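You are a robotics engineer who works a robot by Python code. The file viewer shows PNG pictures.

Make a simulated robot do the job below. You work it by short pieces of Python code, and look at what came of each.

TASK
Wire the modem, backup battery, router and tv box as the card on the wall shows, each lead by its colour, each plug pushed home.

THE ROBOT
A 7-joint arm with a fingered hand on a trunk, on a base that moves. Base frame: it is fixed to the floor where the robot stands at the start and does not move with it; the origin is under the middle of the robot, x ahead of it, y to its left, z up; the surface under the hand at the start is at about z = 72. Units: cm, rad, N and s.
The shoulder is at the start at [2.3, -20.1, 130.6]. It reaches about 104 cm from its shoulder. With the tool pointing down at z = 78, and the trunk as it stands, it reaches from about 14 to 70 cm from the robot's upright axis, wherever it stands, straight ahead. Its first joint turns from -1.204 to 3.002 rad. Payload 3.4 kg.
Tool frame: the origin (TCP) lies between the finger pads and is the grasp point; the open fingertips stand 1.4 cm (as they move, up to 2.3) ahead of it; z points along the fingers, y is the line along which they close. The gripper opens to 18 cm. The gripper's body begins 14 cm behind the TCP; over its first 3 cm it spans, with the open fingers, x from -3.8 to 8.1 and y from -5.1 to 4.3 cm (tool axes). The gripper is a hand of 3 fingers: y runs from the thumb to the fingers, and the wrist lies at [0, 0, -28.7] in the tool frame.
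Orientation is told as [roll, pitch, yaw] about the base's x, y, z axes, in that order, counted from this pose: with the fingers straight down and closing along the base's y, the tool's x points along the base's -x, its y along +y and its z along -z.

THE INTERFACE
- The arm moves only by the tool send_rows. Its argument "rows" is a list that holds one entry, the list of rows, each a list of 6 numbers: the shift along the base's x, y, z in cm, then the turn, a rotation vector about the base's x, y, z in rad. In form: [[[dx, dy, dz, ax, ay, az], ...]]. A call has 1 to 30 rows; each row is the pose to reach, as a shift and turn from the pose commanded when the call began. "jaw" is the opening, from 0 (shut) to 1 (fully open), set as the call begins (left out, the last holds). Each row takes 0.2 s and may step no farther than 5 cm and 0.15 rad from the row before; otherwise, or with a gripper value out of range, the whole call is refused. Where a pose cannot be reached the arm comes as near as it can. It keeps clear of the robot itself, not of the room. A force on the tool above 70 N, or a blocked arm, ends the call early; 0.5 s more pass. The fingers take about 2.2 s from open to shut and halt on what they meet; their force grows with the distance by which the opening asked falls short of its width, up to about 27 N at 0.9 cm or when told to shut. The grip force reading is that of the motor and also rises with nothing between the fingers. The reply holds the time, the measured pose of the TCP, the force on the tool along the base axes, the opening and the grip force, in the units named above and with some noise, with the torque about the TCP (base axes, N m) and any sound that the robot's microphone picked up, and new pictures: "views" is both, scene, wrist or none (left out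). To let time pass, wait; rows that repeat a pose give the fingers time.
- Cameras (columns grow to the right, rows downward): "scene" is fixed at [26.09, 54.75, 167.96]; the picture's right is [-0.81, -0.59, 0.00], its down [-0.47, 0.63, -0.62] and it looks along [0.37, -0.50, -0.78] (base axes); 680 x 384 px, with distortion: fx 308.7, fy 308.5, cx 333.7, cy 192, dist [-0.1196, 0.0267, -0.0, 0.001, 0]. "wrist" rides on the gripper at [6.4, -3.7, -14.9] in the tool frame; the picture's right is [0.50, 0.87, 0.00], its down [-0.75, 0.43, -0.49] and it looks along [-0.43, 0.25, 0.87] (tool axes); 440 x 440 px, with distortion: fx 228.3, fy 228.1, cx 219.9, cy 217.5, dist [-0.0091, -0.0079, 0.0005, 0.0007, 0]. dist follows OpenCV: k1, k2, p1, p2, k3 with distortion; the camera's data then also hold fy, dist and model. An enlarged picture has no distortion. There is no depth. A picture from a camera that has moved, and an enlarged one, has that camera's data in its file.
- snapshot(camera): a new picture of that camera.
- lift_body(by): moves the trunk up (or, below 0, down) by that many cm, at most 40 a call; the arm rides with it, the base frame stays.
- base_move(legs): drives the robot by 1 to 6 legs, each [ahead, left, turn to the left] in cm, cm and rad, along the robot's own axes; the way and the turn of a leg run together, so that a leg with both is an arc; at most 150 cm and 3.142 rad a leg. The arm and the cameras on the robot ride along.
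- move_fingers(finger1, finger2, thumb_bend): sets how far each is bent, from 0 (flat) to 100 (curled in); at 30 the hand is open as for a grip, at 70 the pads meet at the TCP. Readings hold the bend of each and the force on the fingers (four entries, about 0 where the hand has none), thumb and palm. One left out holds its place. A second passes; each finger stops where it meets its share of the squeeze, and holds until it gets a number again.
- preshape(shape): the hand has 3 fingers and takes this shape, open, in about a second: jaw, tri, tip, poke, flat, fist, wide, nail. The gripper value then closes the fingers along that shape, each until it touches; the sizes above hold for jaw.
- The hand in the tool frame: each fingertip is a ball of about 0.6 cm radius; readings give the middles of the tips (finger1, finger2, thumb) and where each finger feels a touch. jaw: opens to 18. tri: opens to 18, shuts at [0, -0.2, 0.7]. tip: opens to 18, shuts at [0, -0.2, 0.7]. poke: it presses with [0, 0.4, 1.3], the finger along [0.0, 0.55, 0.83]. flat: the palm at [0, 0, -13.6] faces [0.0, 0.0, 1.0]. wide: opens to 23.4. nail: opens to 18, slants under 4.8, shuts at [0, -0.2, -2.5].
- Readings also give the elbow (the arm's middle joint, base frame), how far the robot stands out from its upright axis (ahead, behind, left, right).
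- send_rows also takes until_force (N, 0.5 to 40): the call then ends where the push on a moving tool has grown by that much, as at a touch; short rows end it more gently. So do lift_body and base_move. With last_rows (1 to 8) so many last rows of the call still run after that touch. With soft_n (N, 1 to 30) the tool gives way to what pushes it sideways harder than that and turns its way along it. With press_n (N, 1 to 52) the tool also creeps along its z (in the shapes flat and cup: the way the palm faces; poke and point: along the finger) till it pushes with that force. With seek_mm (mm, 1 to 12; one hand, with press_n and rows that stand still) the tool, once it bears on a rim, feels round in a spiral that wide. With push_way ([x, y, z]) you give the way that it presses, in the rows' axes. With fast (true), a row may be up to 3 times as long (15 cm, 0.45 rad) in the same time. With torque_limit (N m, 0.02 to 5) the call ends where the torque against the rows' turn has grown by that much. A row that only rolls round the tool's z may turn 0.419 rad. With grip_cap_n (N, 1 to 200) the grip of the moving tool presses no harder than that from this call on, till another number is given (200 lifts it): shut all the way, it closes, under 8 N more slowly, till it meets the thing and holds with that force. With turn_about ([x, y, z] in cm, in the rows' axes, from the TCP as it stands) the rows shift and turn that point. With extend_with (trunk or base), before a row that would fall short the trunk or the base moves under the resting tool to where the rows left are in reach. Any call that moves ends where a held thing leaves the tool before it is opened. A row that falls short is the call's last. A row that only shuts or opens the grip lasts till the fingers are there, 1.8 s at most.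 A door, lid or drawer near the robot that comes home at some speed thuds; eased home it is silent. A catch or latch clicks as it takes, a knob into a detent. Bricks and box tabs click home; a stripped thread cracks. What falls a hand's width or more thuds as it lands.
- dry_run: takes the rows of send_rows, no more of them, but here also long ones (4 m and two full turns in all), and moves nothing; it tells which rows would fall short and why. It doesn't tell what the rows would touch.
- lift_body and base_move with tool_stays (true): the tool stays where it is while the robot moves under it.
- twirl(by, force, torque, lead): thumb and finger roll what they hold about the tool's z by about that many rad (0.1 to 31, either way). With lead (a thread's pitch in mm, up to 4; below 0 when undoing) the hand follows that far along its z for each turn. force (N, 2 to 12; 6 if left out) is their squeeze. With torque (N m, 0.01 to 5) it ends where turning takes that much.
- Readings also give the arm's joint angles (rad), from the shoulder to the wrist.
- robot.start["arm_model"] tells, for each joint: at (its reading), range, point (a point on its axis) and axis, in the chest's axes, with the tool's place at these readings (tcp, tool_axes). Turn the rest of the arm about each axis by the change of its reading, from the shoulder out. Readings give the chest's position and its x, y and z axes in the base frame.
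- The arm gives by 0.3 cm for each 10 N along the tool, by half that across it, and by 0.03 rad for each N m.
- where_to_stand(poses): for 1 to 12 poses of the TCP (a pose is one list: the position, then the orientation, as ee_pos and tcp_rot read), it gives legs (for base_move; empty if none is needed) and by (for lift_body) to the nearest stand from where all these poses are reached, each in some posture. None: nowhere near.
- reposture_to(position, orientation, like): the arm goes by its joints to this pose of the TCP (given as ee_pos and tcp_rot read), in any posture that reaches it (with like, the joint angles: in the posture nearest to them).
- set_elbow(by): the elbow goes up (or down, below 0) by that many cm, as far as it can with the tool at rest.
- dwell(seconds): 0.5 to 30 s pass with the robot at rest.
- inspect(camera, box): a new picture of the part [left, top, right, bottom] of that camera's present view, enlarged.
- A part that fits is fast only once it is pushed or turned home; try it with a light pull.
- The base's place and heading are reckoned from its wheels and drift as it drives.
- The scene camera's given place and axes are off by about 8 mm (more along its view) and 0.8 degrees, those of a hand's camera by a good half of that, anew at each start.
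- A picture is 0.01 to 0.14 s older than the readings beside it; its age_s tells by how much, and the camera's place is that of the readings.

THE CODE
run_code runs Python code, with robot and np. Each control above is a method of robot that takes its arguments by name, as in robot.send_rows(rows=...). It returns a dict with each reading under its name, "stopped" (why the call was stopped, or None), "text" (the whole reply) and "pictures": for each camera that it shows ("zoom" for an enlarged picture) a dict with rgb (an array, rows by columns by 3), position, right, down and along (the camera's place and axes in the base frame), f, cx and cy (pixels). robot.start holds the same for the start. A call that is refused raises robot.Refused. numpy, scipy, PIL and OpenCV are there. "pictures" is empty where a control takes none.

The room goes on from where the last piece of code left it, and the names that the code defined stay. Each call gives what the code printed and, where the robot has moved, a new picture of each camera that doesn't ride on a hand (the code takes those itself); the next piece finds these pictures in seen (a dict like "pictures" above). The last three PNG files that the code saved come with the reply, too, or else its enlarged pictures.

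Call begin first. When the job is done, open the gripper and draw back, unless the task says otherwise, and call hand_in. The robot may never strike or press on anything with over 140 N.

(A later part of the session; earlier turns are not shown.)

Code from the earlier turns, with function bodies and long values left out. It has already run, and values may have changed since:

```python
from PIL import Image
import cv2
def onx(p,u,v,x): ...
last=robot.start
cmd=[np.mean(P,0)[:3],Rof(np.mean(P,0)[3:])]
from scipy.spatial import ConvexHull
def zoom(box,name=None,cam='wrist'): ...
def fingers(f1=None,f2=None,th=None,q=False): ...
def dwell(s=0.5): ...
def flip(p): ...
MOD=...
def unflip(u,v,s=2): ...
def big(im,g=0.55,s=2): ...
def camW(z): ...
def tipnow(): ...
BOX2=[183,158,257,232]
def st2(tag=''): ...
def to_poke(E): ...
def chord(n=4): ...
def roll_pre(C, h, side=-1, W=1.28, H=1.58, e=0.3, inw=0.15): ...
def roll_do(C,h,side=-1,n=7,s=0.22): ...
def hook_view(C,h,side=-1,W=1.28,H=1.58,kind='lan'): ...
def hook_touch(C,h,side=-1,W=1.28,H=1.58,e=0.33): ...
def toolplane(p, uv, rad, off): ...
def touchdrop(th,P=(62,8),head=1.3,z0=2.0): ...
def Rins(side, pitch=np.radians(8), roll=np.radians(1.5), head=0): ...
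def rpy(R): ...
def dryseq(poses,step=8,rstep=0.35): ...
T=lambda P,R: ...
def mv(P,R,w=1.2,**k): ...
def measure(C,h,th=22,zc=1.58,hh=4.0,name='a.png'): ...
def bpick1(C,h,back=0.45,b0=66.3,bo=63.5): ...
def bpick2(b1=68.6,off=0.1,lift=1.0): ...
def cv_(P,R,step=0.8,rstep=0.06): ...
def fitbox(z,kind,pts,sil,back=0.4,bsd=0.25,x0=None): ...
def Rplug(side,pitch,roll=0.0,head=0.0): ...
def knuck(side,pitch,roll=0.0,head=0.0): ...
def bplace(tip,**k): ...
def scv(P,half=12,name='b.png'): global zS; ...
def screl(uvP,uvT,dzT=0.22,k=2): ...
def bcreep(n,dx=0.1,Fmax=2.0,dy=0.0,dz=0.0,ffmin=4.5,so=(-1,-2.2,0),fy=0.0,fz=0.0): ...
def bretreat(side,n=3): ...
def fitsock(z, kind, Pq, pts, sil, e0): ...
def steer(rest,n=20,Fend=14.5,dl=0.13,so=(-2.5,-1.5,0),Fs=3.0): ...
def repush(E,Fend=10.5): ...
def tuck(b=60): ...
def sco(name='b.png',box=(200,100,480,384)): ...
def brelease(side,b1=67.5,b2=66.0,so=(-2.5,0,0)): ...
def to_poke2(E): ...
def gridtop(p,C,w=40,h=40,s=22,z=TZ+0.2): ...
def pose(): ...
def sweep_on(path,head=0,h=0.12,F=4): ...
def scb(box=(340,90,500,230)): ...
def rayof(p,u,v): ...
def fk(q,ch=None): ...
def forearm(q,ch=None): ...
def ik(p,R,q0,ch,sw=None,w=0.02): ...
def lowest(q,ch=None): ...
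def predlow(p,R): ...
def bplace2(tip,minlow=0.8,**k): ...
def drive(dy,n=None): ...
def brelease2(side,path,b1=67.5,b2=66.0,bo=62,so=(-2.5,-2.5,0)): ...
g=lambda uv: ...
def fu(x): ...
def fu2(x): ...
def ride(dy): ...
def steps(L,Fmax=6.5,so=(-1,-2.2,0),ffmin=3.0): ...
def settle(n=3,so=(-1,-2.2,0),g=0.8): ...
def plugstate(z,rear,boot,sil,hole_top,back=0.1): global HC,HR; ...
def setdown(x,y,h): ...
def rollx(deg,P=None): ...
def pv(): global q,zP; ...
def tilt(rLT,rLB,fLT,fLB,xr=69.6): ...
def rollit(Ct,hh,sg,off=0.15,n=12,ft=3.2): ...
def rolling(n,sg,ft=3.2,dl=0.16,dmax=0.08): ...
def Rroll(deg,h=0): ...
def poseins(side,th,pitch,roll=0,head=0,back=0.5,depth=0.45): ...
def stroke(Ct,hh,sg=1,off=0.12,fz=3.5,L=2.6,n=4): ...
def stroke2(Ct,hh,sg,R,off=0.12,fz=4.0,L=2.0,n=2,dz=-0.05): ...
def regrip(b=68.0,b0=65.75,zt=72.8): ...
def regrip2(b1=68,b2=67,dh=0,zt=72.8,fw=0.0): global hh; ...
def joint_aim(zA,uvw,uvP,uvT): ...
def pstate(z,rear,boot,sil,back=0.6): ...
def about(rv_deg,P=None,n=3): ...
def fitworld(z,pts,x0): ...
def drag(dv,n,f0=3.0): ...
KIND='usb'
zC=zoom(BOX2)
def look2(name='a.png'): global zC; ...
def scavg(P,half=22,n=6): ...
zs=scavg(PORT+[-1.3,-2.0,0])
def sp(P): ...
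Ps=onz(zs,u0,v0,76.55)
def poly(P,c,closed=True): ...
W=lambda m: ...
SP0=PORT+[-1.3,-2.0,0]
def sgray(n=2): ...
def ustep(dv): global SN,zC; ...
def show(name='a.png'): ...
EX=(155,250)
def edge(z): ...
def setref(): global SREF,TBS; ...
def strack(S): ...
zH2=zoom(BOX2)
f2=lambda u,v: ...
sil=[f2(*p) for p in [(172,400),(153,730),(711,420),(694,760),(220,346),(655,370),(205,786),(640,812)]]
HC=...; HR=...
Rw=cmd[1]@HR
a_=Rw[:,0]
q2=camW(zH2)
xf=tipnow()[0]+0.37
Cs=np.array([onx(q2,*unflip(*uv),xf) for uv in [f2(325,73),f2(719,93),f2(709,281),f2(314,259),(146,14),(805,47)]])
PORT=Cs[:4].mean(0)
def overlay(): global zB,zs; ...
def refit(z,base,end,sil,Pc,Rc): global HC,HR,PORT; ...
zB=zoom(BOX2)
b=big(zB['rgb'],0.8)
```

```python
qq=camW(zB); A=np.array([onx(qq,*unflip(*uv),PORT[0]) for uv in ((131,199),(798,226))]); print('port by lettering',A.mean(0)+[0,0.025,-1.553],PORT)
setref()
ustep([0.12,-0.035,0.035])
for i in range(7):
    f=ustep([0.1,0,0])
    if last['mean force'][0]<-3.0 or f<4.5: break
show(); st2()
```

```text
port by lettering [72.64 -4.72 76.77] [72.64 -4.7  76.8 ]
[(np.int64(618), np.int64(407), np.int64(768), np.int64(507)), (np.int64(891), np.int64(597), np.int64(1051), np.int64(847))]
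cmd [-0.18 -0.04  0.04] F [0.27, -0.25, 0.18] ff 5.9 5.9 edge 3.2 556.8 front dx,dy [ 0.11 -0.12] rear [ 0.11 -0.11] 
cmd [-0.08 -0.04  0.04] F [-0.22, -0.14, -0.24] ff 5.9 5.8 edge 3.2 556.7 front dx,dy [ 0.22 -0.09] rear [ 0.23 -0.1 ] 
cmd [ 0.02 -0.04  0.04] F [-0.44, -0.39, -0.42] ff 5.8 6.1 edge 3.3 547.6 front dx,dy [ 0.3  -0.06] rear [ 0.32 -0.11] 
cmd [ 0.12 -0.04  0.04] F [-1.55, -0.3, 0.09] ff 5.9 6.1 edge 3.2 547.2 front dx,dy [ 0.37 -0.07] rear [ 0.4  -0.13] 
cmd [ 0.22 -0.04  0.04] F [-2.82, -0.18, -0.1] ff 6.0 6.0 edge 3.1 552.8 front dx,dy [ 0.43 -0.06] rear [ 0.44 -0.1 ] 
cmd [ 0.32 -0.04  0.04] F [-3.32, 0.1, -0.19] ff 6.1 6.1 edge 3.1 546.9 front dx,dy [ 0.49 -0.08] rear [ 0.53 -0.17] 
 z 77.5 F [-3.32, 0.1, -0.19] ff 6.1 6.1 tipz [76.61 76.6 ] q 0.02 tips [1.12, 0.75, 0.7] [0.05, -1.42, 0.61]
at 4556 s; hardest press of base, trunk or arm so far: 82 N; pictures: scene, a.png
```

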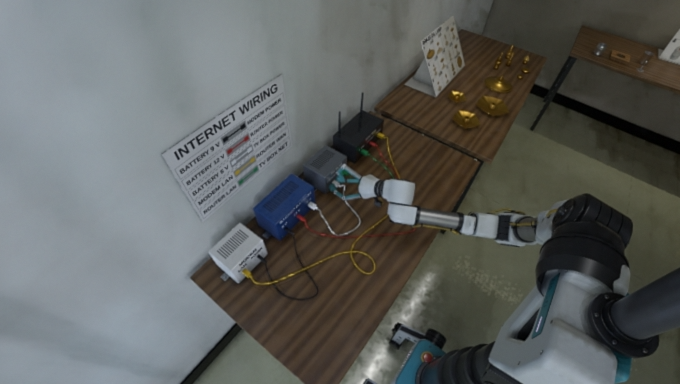

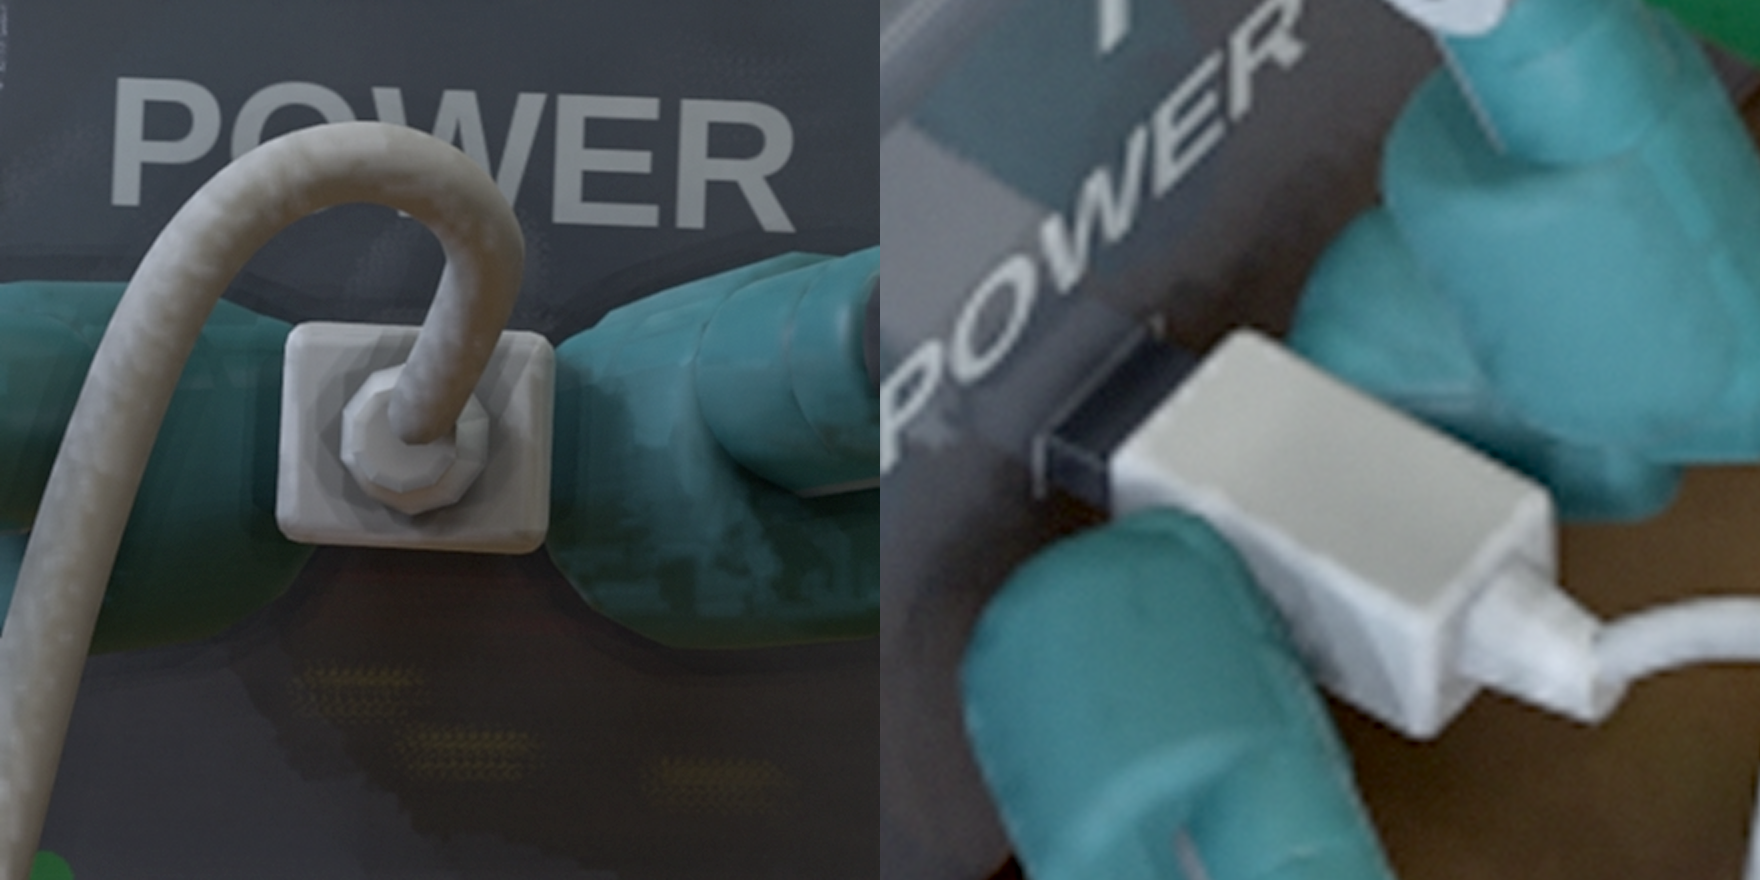

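```python
for i in range(7):
    e=edge(zC); dz=float(np.clip((e[1]-554)*0.004,-0.03,0.03))
    f=ustep([0.1,0,dz]); e=edge(zC)
    if last['mean force'][0]<-7.5 or f<5 or abs(e[0]-3.2)>3 or max(last['finger forces'])>10.5: break
show(); st2()
```

```text
cmd [ 0.42 -0.04  0.01] F [-4.46, -0.71, -0.17] ff 5.9 6.3 edge 2.9 556.4 front dx,dy [ 0.51 -0.04] rear [ 0.52 -0.06] 
cmd [ 0.52 -0.04  0.02] F [-4.25, -0.34, 0.09] ff 6.0 6.1 edge 3.1 550.6 front dx,dy [ 0.53 -0.07] rear [ 0.57 -0.13] 
cmd [ 0.62 -0.04  0.  ] F [-5.67, 0.0, 0.67] ff 6.2 6.2 edge 2.6 556.8 front dx,dy [ 0.59 -0.06] rear [ 0.6 -0.1] 
cmd [ 0.72 -0.04  0.01] F [-6.25, -0.02, 0.34] ff 6.4 6.3 edge 2.5 546.7 front dx,dy [ 0.66 -0.1 ] rear [ 0.71 -0.22] 
cmd [ 0.82 -0.04 -0.02] F [-7.22, -0.24, 0.47] ff 6.5 6.4 edge 2.5 551.4 front dx,dy [ 0.67 -0.1 ] rear [ 0.7 -0.2] 
cmd [ 0.92 -0.04 -0.03] F [-8.03, -0.24, 0.12] ff 6.3 6.6 edge 2.3 556.0 front dx,dy [ 0.7  -0.08] rear [ 0.73 -0.16] 
 z 77.64 F [-8.03, -0.24, 0.12] ff 6.3 6.6 tipz [76.67 76.71] q -0.03 tips [1.1, 0.59, 0.75] [0.02, -1.5, 0.67]
at 4562 s; hardest press of base, trunk or arm so far: 82 N; pictures: scene, a.png
```

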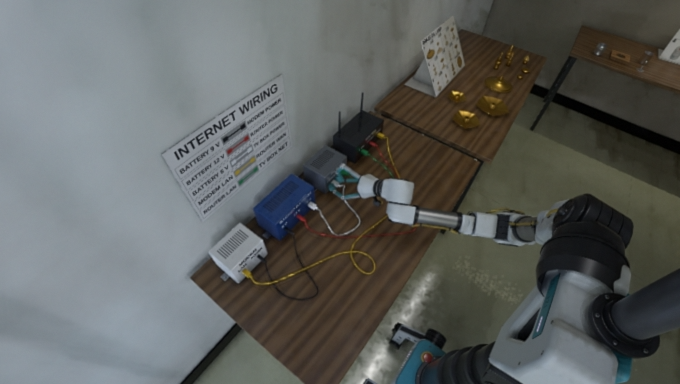

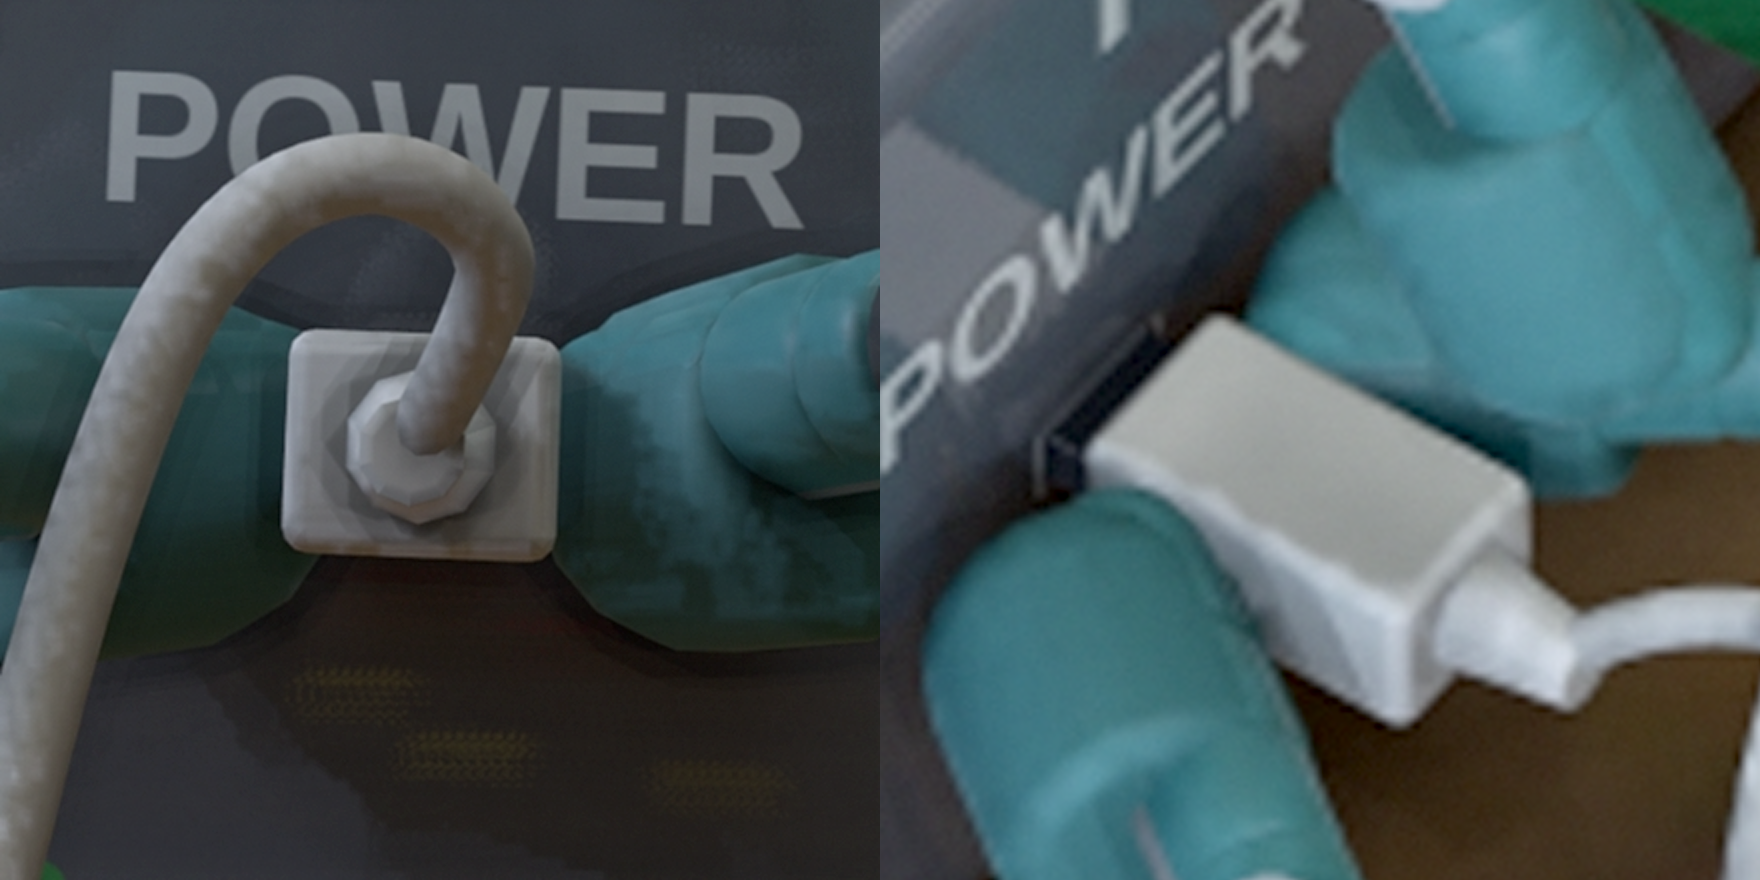

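```python
for i in range(4):
    f=ustep([0.1,0,0]); e=edge(zC)
    if last['mean force'][0]<-11.5 or f<5 or abs(e[0]-3.2)>3 or max(last['finger forces'])>10.5: break
show(); st2(); print(last.get('touch'))
```

```text
cmd [ 1.02 -0.04 -0.03] F [-8.31, -0.21, 0.25] ff 6.5 6.5 edge 2.3 558.8 front dx,dy [ 0.7  -0.07] rear [ 0.72 -0.12] 
cmd [ 1.12 -0.04 -0.03] F [-7.65, -0.24, 0.71] ff 6.5 6.6 edge 2.2 560.3 front dx,dy [ 0.7  -0.09] rear [ 0.73 -0.17] 
cmd [ 1.22 -0.04 -0.03] F [-7.91, 0.02, 0.15] ff 6.5 6.5 edge 2.3 562.1 front dx,dy [ 0.7  -0.09] rear [ 0.73 -0.16] 
cmd [ 1.32 -0.04 -0.03] F [-10.67, -1.52, 1.2] ff 1.4 15.8 edge 2.4 574.5 front dx,dy [0.67 0.02] rear [0.67 0.12] 
 z 77.57 F [-10.67, -1.52, 1.2] ff 1.4 15.8 tipz [76.56 76.6 ] q 0.08 tips [1.28, 0.93, 0.83] [-0.03, -1.36, 0.97]
[[1.01, 0.53, 0.84], None, [-0.13, -1.34, 1.38]]
at 4567 s; hardest press of base, trunk or arm so far: 82 N; pictures: scene, a.png
```

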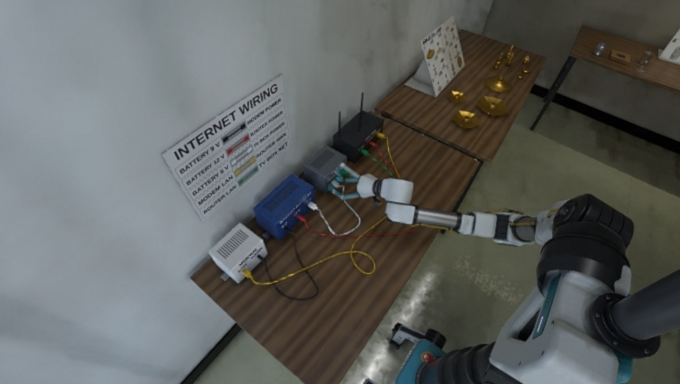

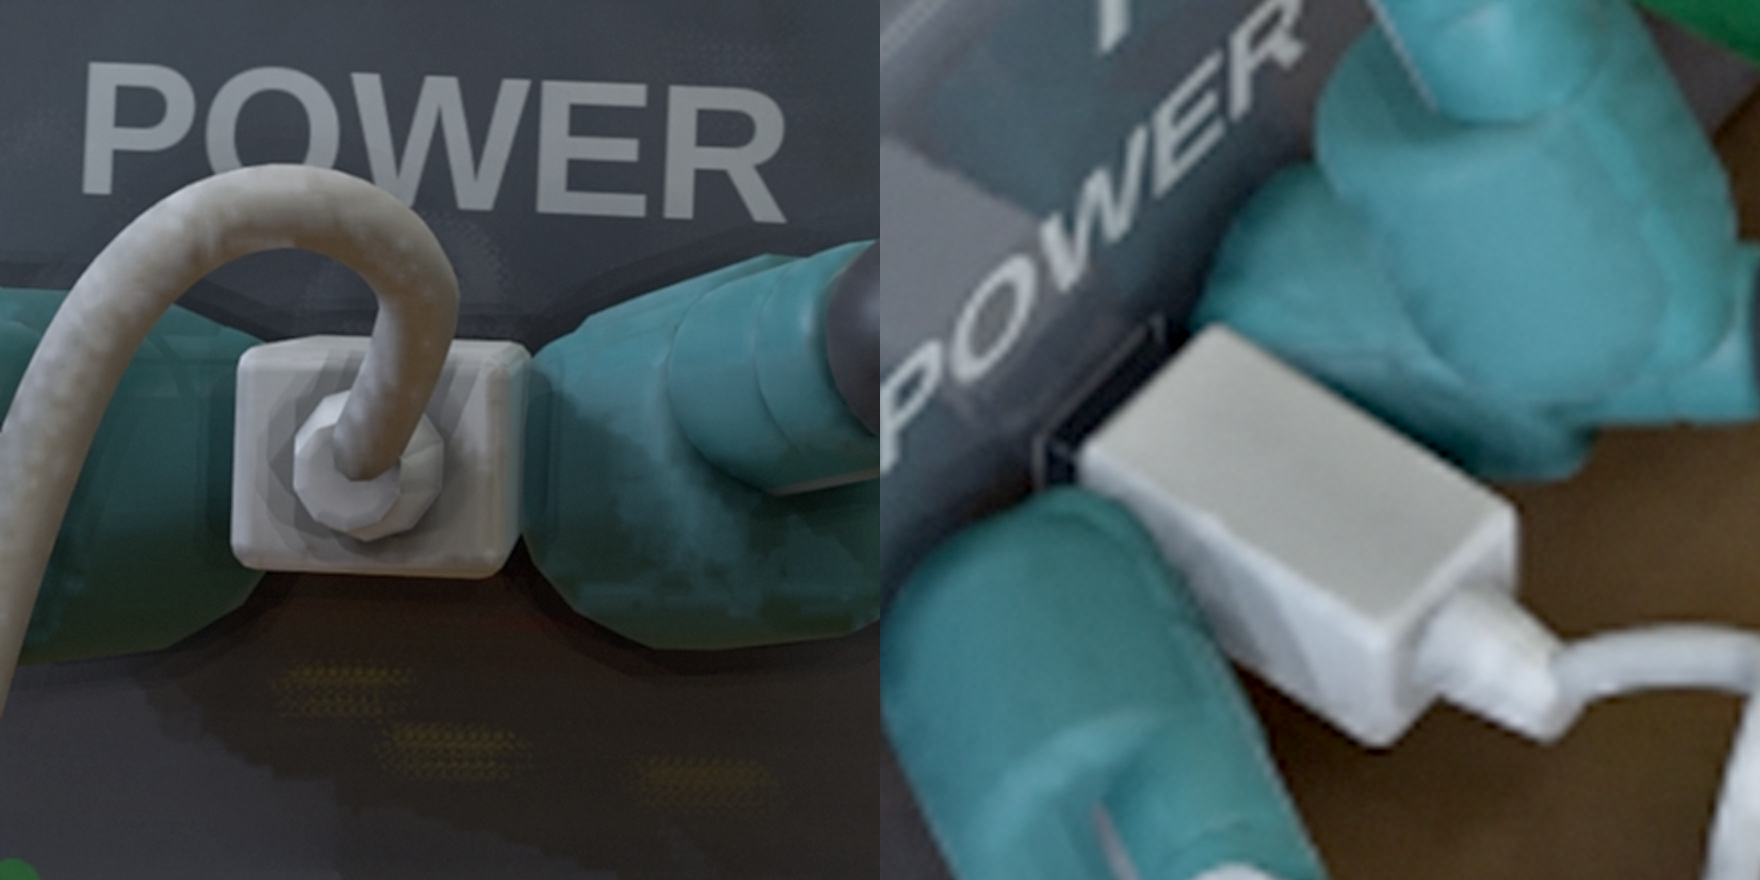

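```python
fingers(64.5,None,64.6); dwell(); st2('open')
ustep([-0.3,0,0]); ustep([-0.3,0,0]); show(); st2(); print(last.get('touch'))
```

```text
tips [[1.26, 1.07, 0.86], [-1.39, 0.73, -4.56], [-0.04, -1.27, 0.65]] bend [66.0, 74.0, 66.0] ff [6.9, 0.0, 0.0, 0.1, 5.4, 0.1] F [-7.7, -3.0, -2.7] None
open z 77.53 F [-7.37, 1.99, 0.11] ff 5.5 4.0 tipz [76.4  75.62] q 0.15 tips [1.32, 0.65, 0.79] [0.08, -3.34, 1.04]
STOP stopped in row 2: the held thing left the tool; the commanded pose is now the measured one
cmd [ 0.91 -0.38 -0.18] F [0.08, 0.41, 0.43] ff 0.0 0.0 edge 2.3 525.9 front dx,dy [ 0.68 -0.04] rear [0.72 0.04] 
cmd [ 0.61 -0.38 -0.18] F [0.05, 0.14, 0.36] ff 0.1 0.0 edge 2.0 518.4 front dx,dy [ 0.67 -0.03] rear [0.72 0.04] 
 z 77.39 F [0.05, 0.14, 0.36] ff 0.1 0.0 tipz [76.1  76.28] q None tips [1.69, 0.96, 0.76] [-0.03, -2.05, 0.63]
None
at 4572 s; hardest press of base, trunk or arm so far: 82 N; pictures: scene, a.png
```

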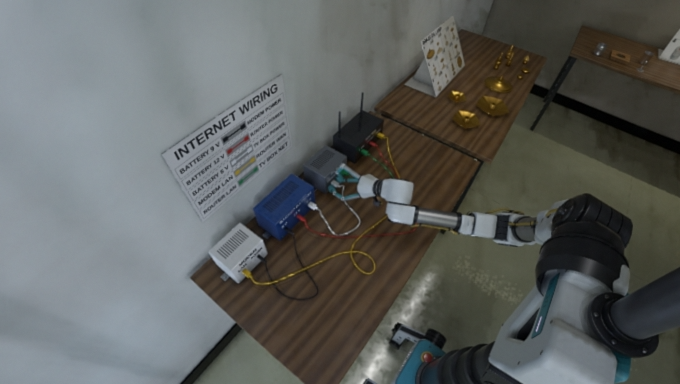

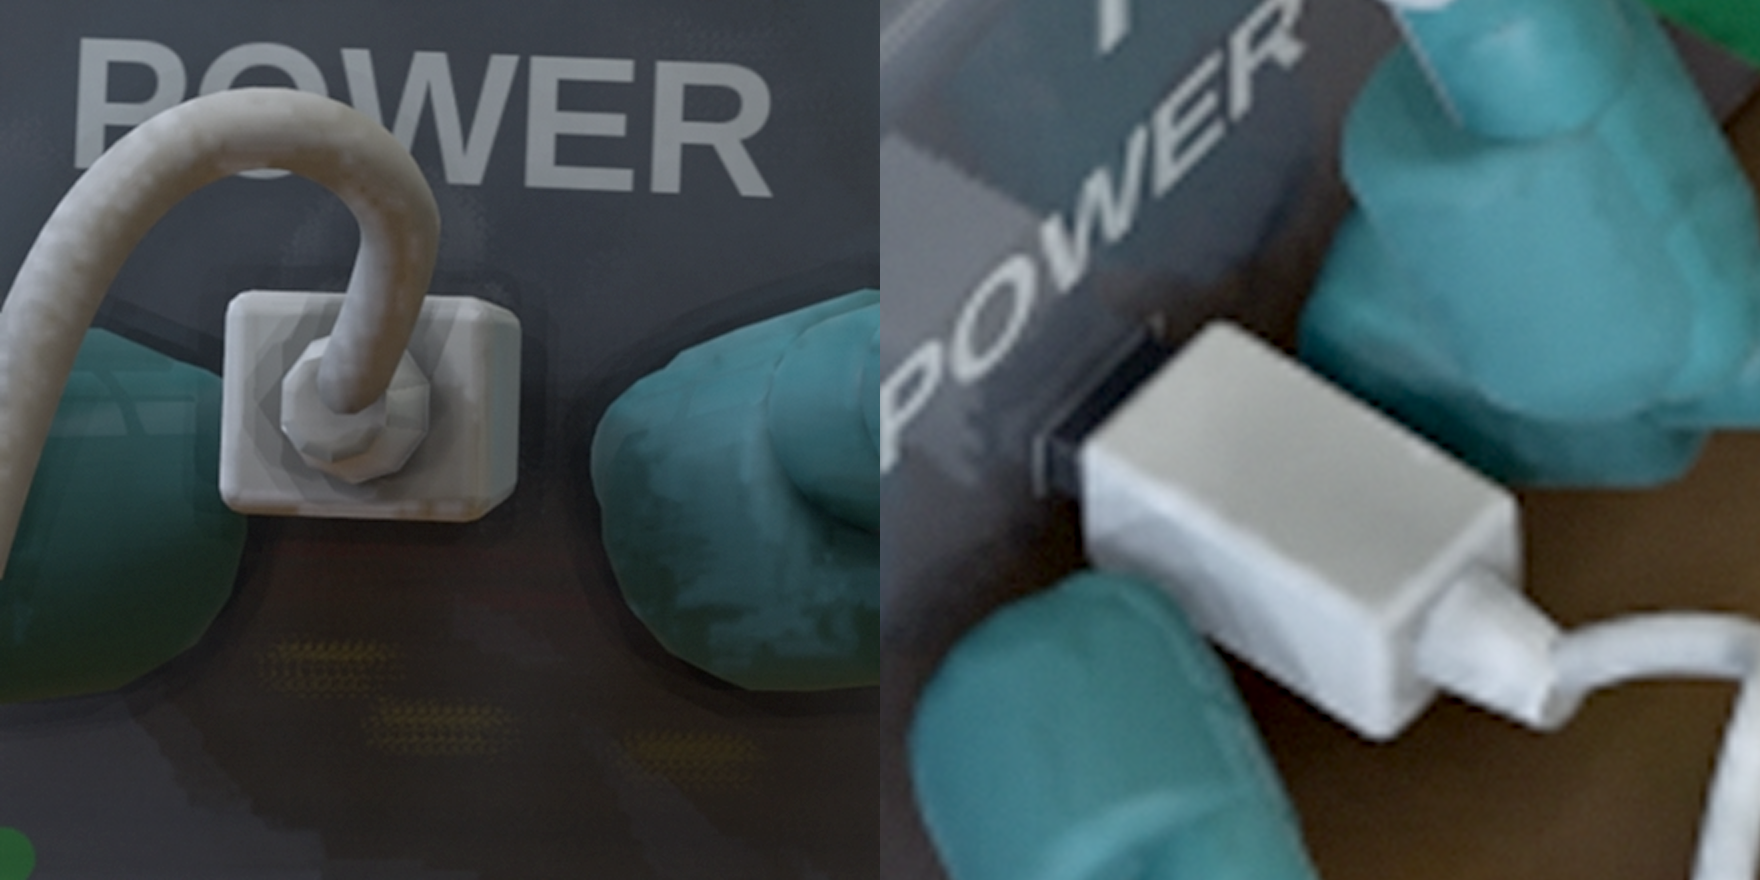

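```python
bplace2(PORT+[0.5,0.0,0.0],step=0.15); bplace2(PORT+[-0.3,0.02,0.0],step=0.25); dwell()
fingers(65,None,65.05,q=True); ustep([0,0,0]); show(); st2()
```

```text
pred (np.float64(9.6), np.float64(1.76), np.float64(0.0)) now 9.6 [0.182, 0.562, -0.45, 1.758, -0.106, -0.653, -0.337] tip-port [ 0.5 -0.   0. ] [0.12, 0.03, 0.2] [1.5, 23.71, 120.83]
pred (np.float64(9.7), np.float64(1.78), np.float64(0.0)) now 9.5 [0.159, 0.565, -0.443, 1.778, -0.115, -0.658, -0.332] tip-port [-0.3   0.02  0.  ] [0.07, -0.36, -0.04] [1.5, 23.71, 120.83]
cmd [-0.3   0.02  0.  ] F [0.23, 0.25, 0.0] ff 0.0 0.0 edge 2.3 540.2 front dx,dy [ 0.67 -0.04] rear [0.73 0.05] 
 z 77.62 F [0.23, 0.25, 0.0] ff 0.0 0.0 tipz [76.47 76.6 ] q None tips [1.56, 0.97, 0.69] [-0.05, -1.77, 0.74]
at 4578 s; hardest press of base, trunk or arm so far: 82 N; pictures: scene, a.png
```

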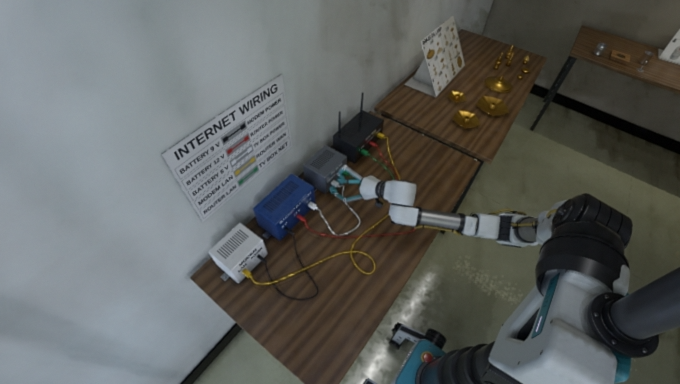

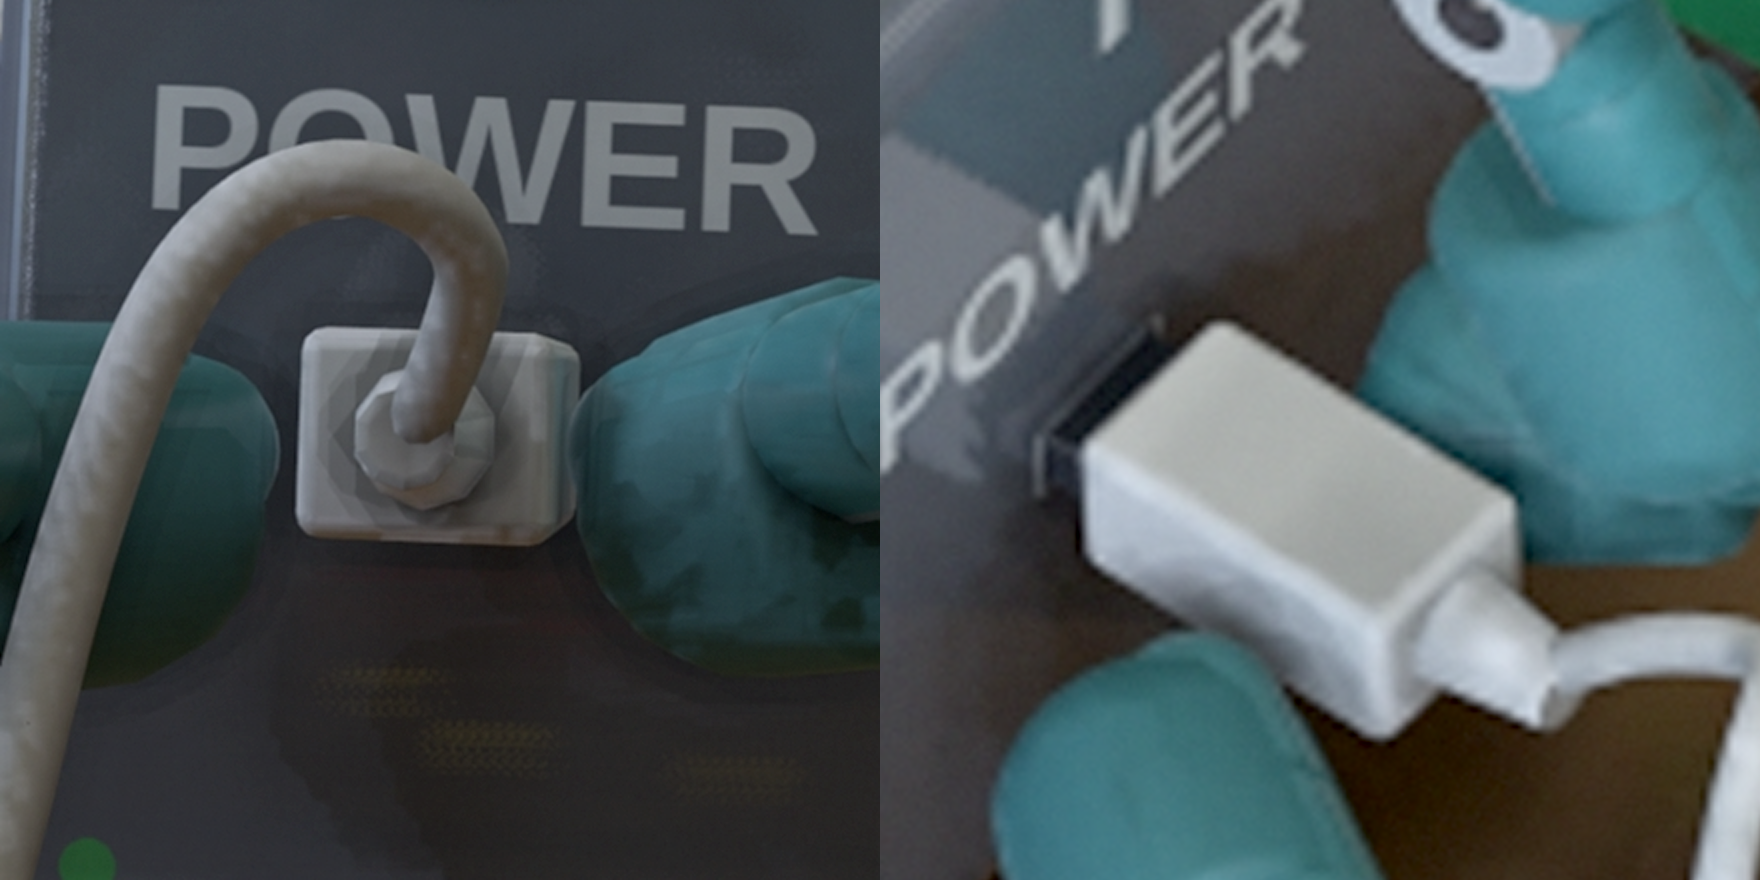

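```python
ustep([0,-0.12,0]); 
fingers(67,None,67.05); ustep([0,0,0])
fingers(68,None,None); ustep([0,0,0]); show(); st2(); print(last.get('touch'))
```

```text
cmd [-0.3 -0.1  0. ] F [0.17, 0.25, 0.56] ff 0.1 0.1 edge 2.5 538.8 front dx,dy [ 0.67 -0.04] rear [0.72 0.06] 
tips [[1.01, 0.84, 0.7], [-1.39, 0.73, -4.56], [0.01, -1.32, 0.72]] bend [67.0, 74.0, 66.0] ff [6.1, 0.0, 0.0, 0.1, 6.3, 0.0] F [0.0, -0.1, -0.9] None
cmd [-0.3 -0.1  0. ] F [-0.23, -0.29, -0.05] ff 6.2 6.3 edge -20.6 526.1 front dx,dy [ 0.7  -0.05] rear [0.8  0.02] 
tips [[1.22, 0.71, 0.73], [-1.39, 0.73, -4.56], [0.03, -1.44, 0.67]] bend [67.0, 74.0, 66.0] ff [4.0, 0.0, 0.0, 0.0, 4.7, 0.1] F [0.5, -0.5, -0.1] None
cmd [-0.3 -0.1  0. ] F [-1.89, -0.16, -0.03] ff 7.0 7.0 edge 3.2 529.8 front dx,dy [ 0.67 -0.11] rear [ 0.74 -0.15] 
 z 77.69 F [-1.89, -0.16, -0.03] ff 7.0 7.0 tipz [76.64 76.78] q -0.04 tips [1.16, 0.6, 0.84] [-0.09, -1.44, 0.87]
[[0.85, 0.34, 0.81], None, [0.13, -1.1, 0.93]]
at 4585 s; hardest press of base, trunk or arm so far: 82 N; pictures: scene, a.png
```

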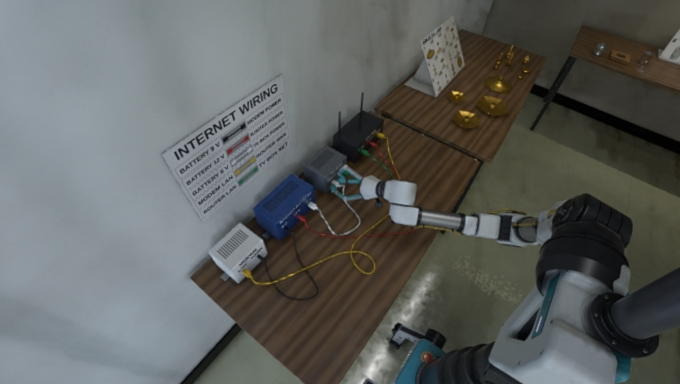

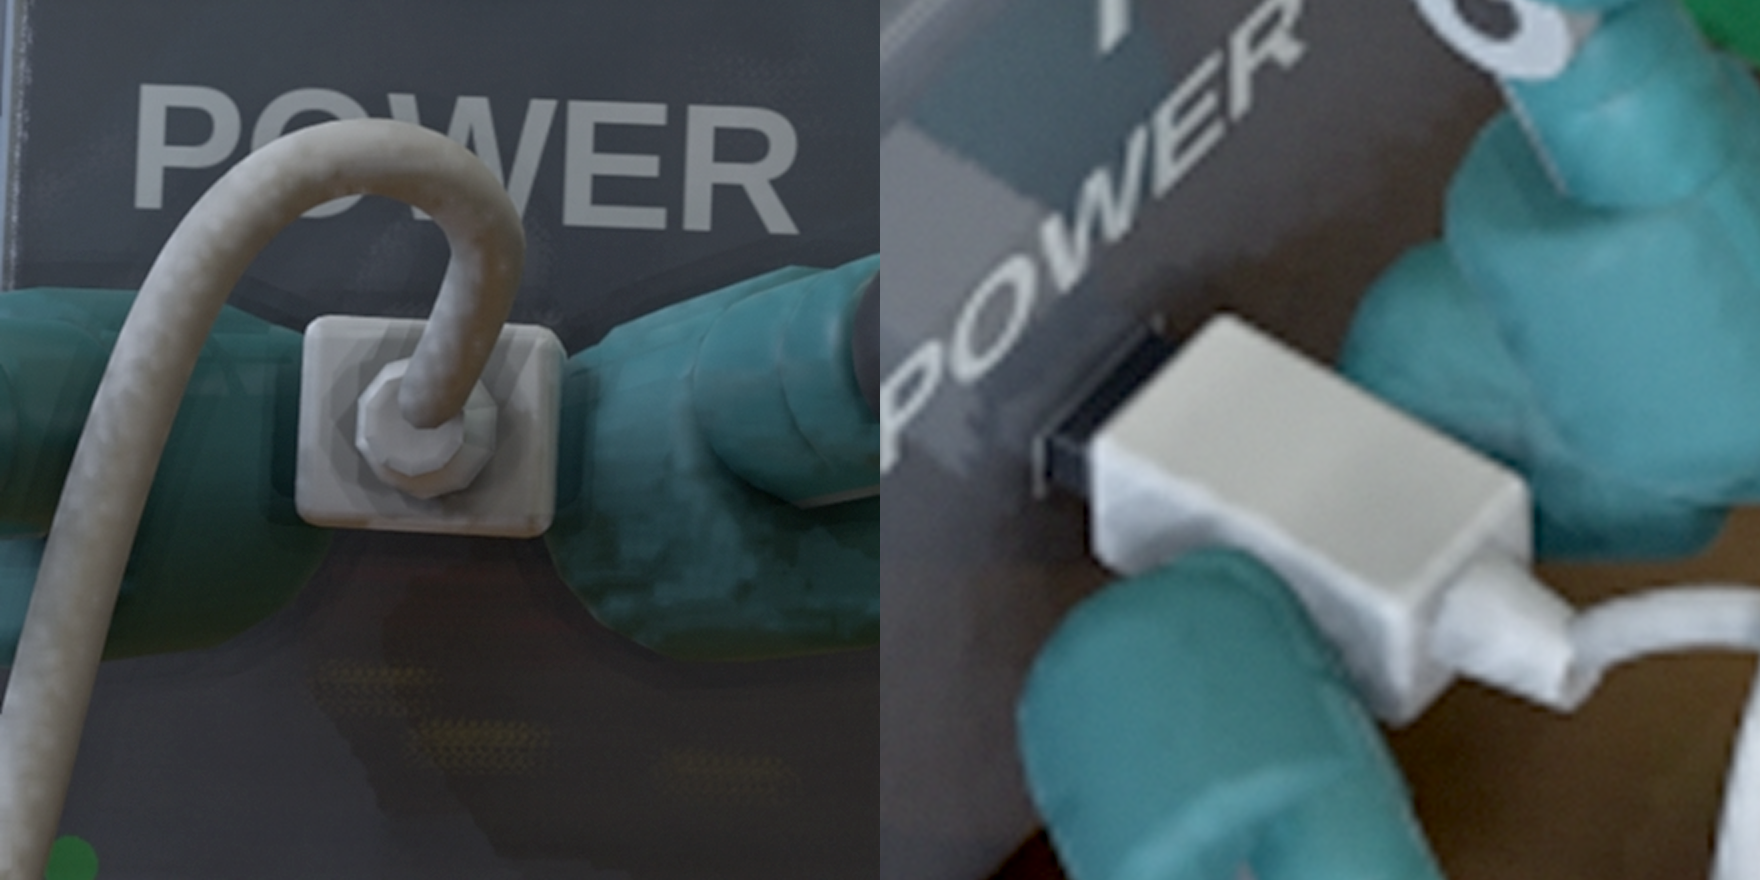

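```python
fingers(65,None,65.05); ustep([0,0.03,-0.06]); dwell(1)
fingers(68,None,67.05); ustep([0,0,0]); ustep([0,0,0]); show(); st2(); print(last.get('touch'))
```

```text
tips [[1.54, 0.83, 0.64], [-1.39, 0.73, -4.56], [0.04, -1.82, 0.86]] bend [65.0, 74.0, 65.0] ff [0.1, 0.1, 0.1, 0.1, 0.1, 0.0] F [0.6, -0.4, 0.5] None
cmd [-0.3  -0.07 -0.06] F [0.44, -0.32, 0.0] ff 0.0 0.0 edge 3.1 535.9 front dx,dy [ 0.65 -0.1 ] rear [ 0.67 -0.12] 
tips [[1.0, 0.84, 0.76], [-1.39, 0.73, -4.56], [0.03, -1.3, 0.62]] bend [67.0, 74.0, 66.0] ff [9.0, 0.0, 0.1, 0.0, 7.4, 0.1] F [-1.1, 1.5, 0.5] None
cmd [-0.3  -0.07 -0.06] F [-1.36, 2.23, 0.2] ff 9.4 7.1 edge -21.4 540.2 front dx,dy [ 0.7 -0.1] rear [ 0.84 -0.14] 
cmd [-0.3  -0.07 -0.06] F [-0.79, 2.51, -0.31] ff 9.4 7.1 edge 0.3 546.1 front dx,dy [ 0.7  -0.11] rear [ 0.84 -0.14] 
 z 77.49 F [-0.79, 2.51, -0.31] ff 9.4 7.1 tipz [76.7  76.65] q 0.01 tips [1.0, 0.84, 0.76] [0.03, -1.3, 0.62]
[[0.79, 0.48, 0.73], None, [0.17, -0.99, 0.73]]
at 4592 s; hardest press of base, trunk or arm so far: 82 N; pictures: scene, a.png
```

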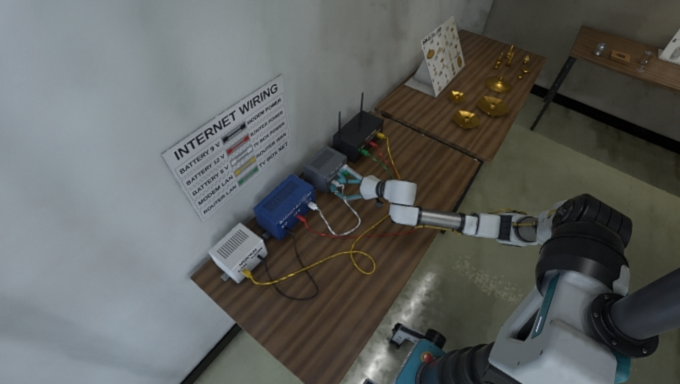

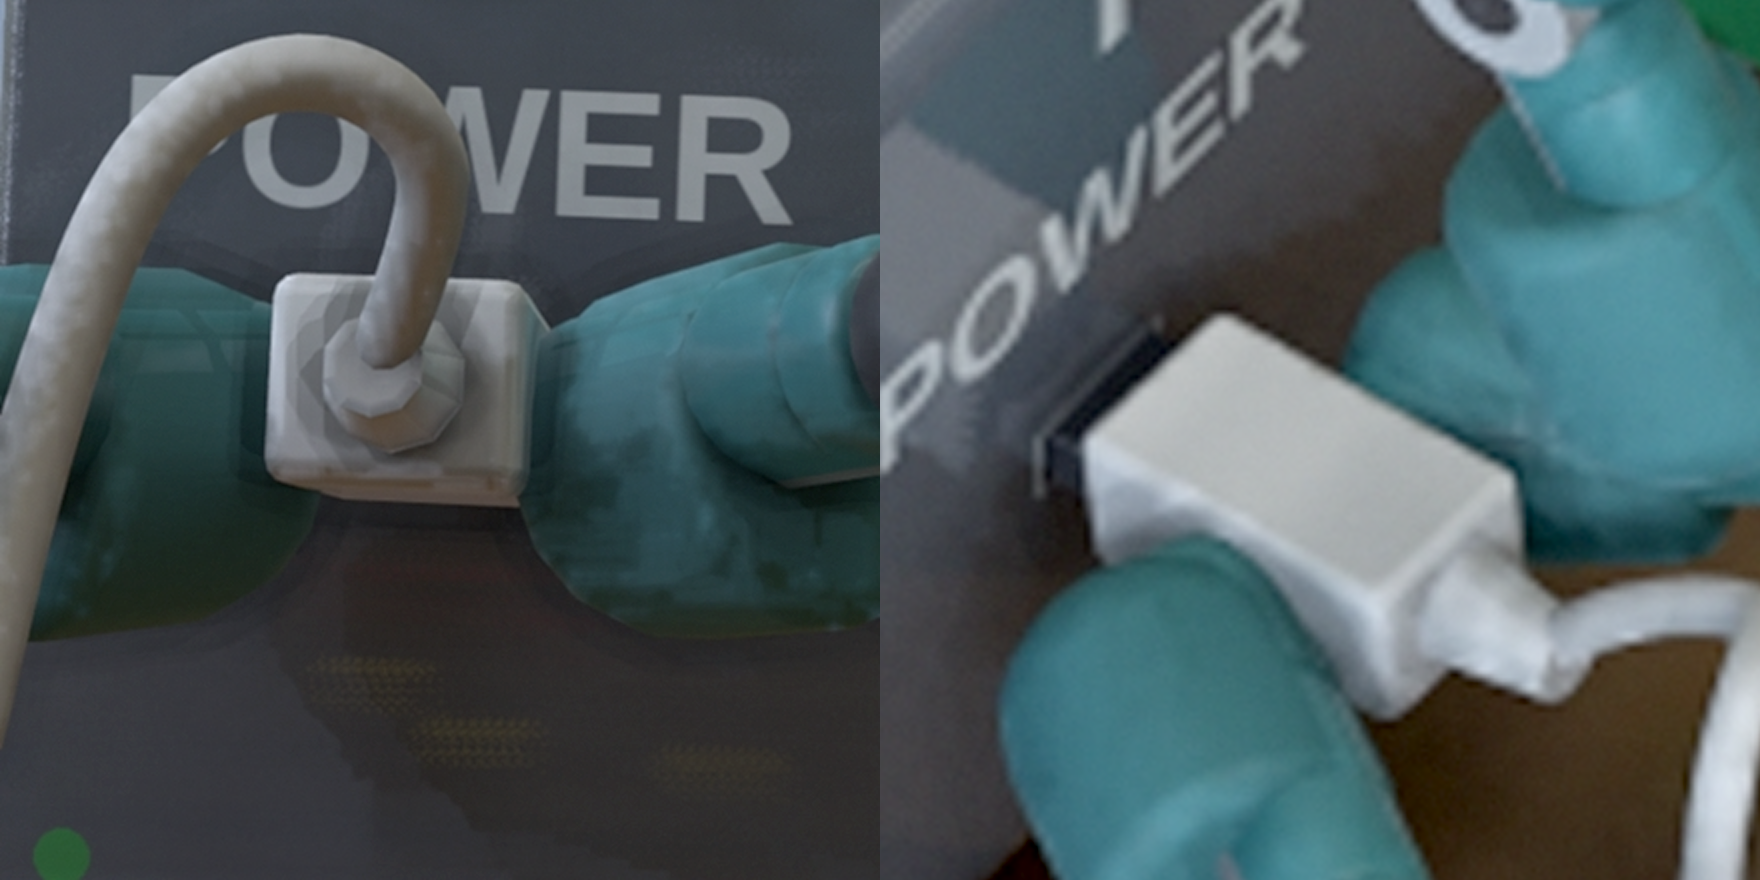

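```python
def edge(z):
    g=cv2.GaussianBlur(flip(z['rgb']).astype(np.float32).mean(2),(0,0),0.8); xs=np.arange(EX[0],EX[1],3); ys=[]; xm=(EX[0]+EX[1])/2
    for x in xs:
        c=g[235:330,x-1:x+2].mean(1); dgr=np.diff(c); k=np.argmin(dgr); k=min(max(k,1),len(dgr)-2)
        a,b,c_=dgr[k-1:k+2]; ys.append(235+k+0.5+0.5*(a-c_)/(a-2*b+c_+1e-9))
    ys=np.array(ys); w=np.ones(len(xs))
    for i in range(5):
        p=np.polyfit(xs-xm,ys,1,w=w); w=1/(1+((ys-np.polyval(p,xs-xm))/0.5)**2)
    return np.degrees(np.arctan(p[0])),2*p[1]
ustep([0.03,0,-0.08]); ustep([0.03,0,-0.07])
about([0,0,4.0],P=PORT+[-0.8,0,0],n=2); ustep([0.03,0,0]); show(); st2()
```

```text
cmd [-0.27 -0.07 -0.14] F [-1.07, 2.3, 0.09] ff 9.4 7.5 edge 2.9 495.6 front dx,dy [ 0.68 -0.08] rear [ 0.79 -0.08] 
cmd [-0.24 -0.07 -0.21] F [-1.22, 1.66, -0.06] ff 9.6 7.8 edge 3.1 490.5 front dx,dy [ 0.65 -0.05] rear [0.73 0.01] 
cmd [69.84 -4.74 77.43] [69.85, -4.73, 77.41] [-0.66, 1.95, -0.21] 9.6 7.4 None
cmd [69.84 -4.81 77.43] [69.76, -4.66, 77.4] [-1.66, 1.92, 0.03] 9.3 7.7 None
cmd [-0.21 -0.03 -0.21] F [-2.05, 1.64, 0.09] ff 9.5 7.7 edge 3.6 493.3 front dx,dy [ 0.65 -0.1 ] rear [ 0.71 -0.15] 
 z 77.4 F [-2.05, 1.64, 0.09] ff 9.5 7.7 tipz [76.61 76.56] q 0.06 tips [1.0, 0.84, 0.76] [0.03, -1.3, 0.62]
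at 4598 s; hardest press of base, trunk or arm so far: 82 N; pictures: scene, a.png
```

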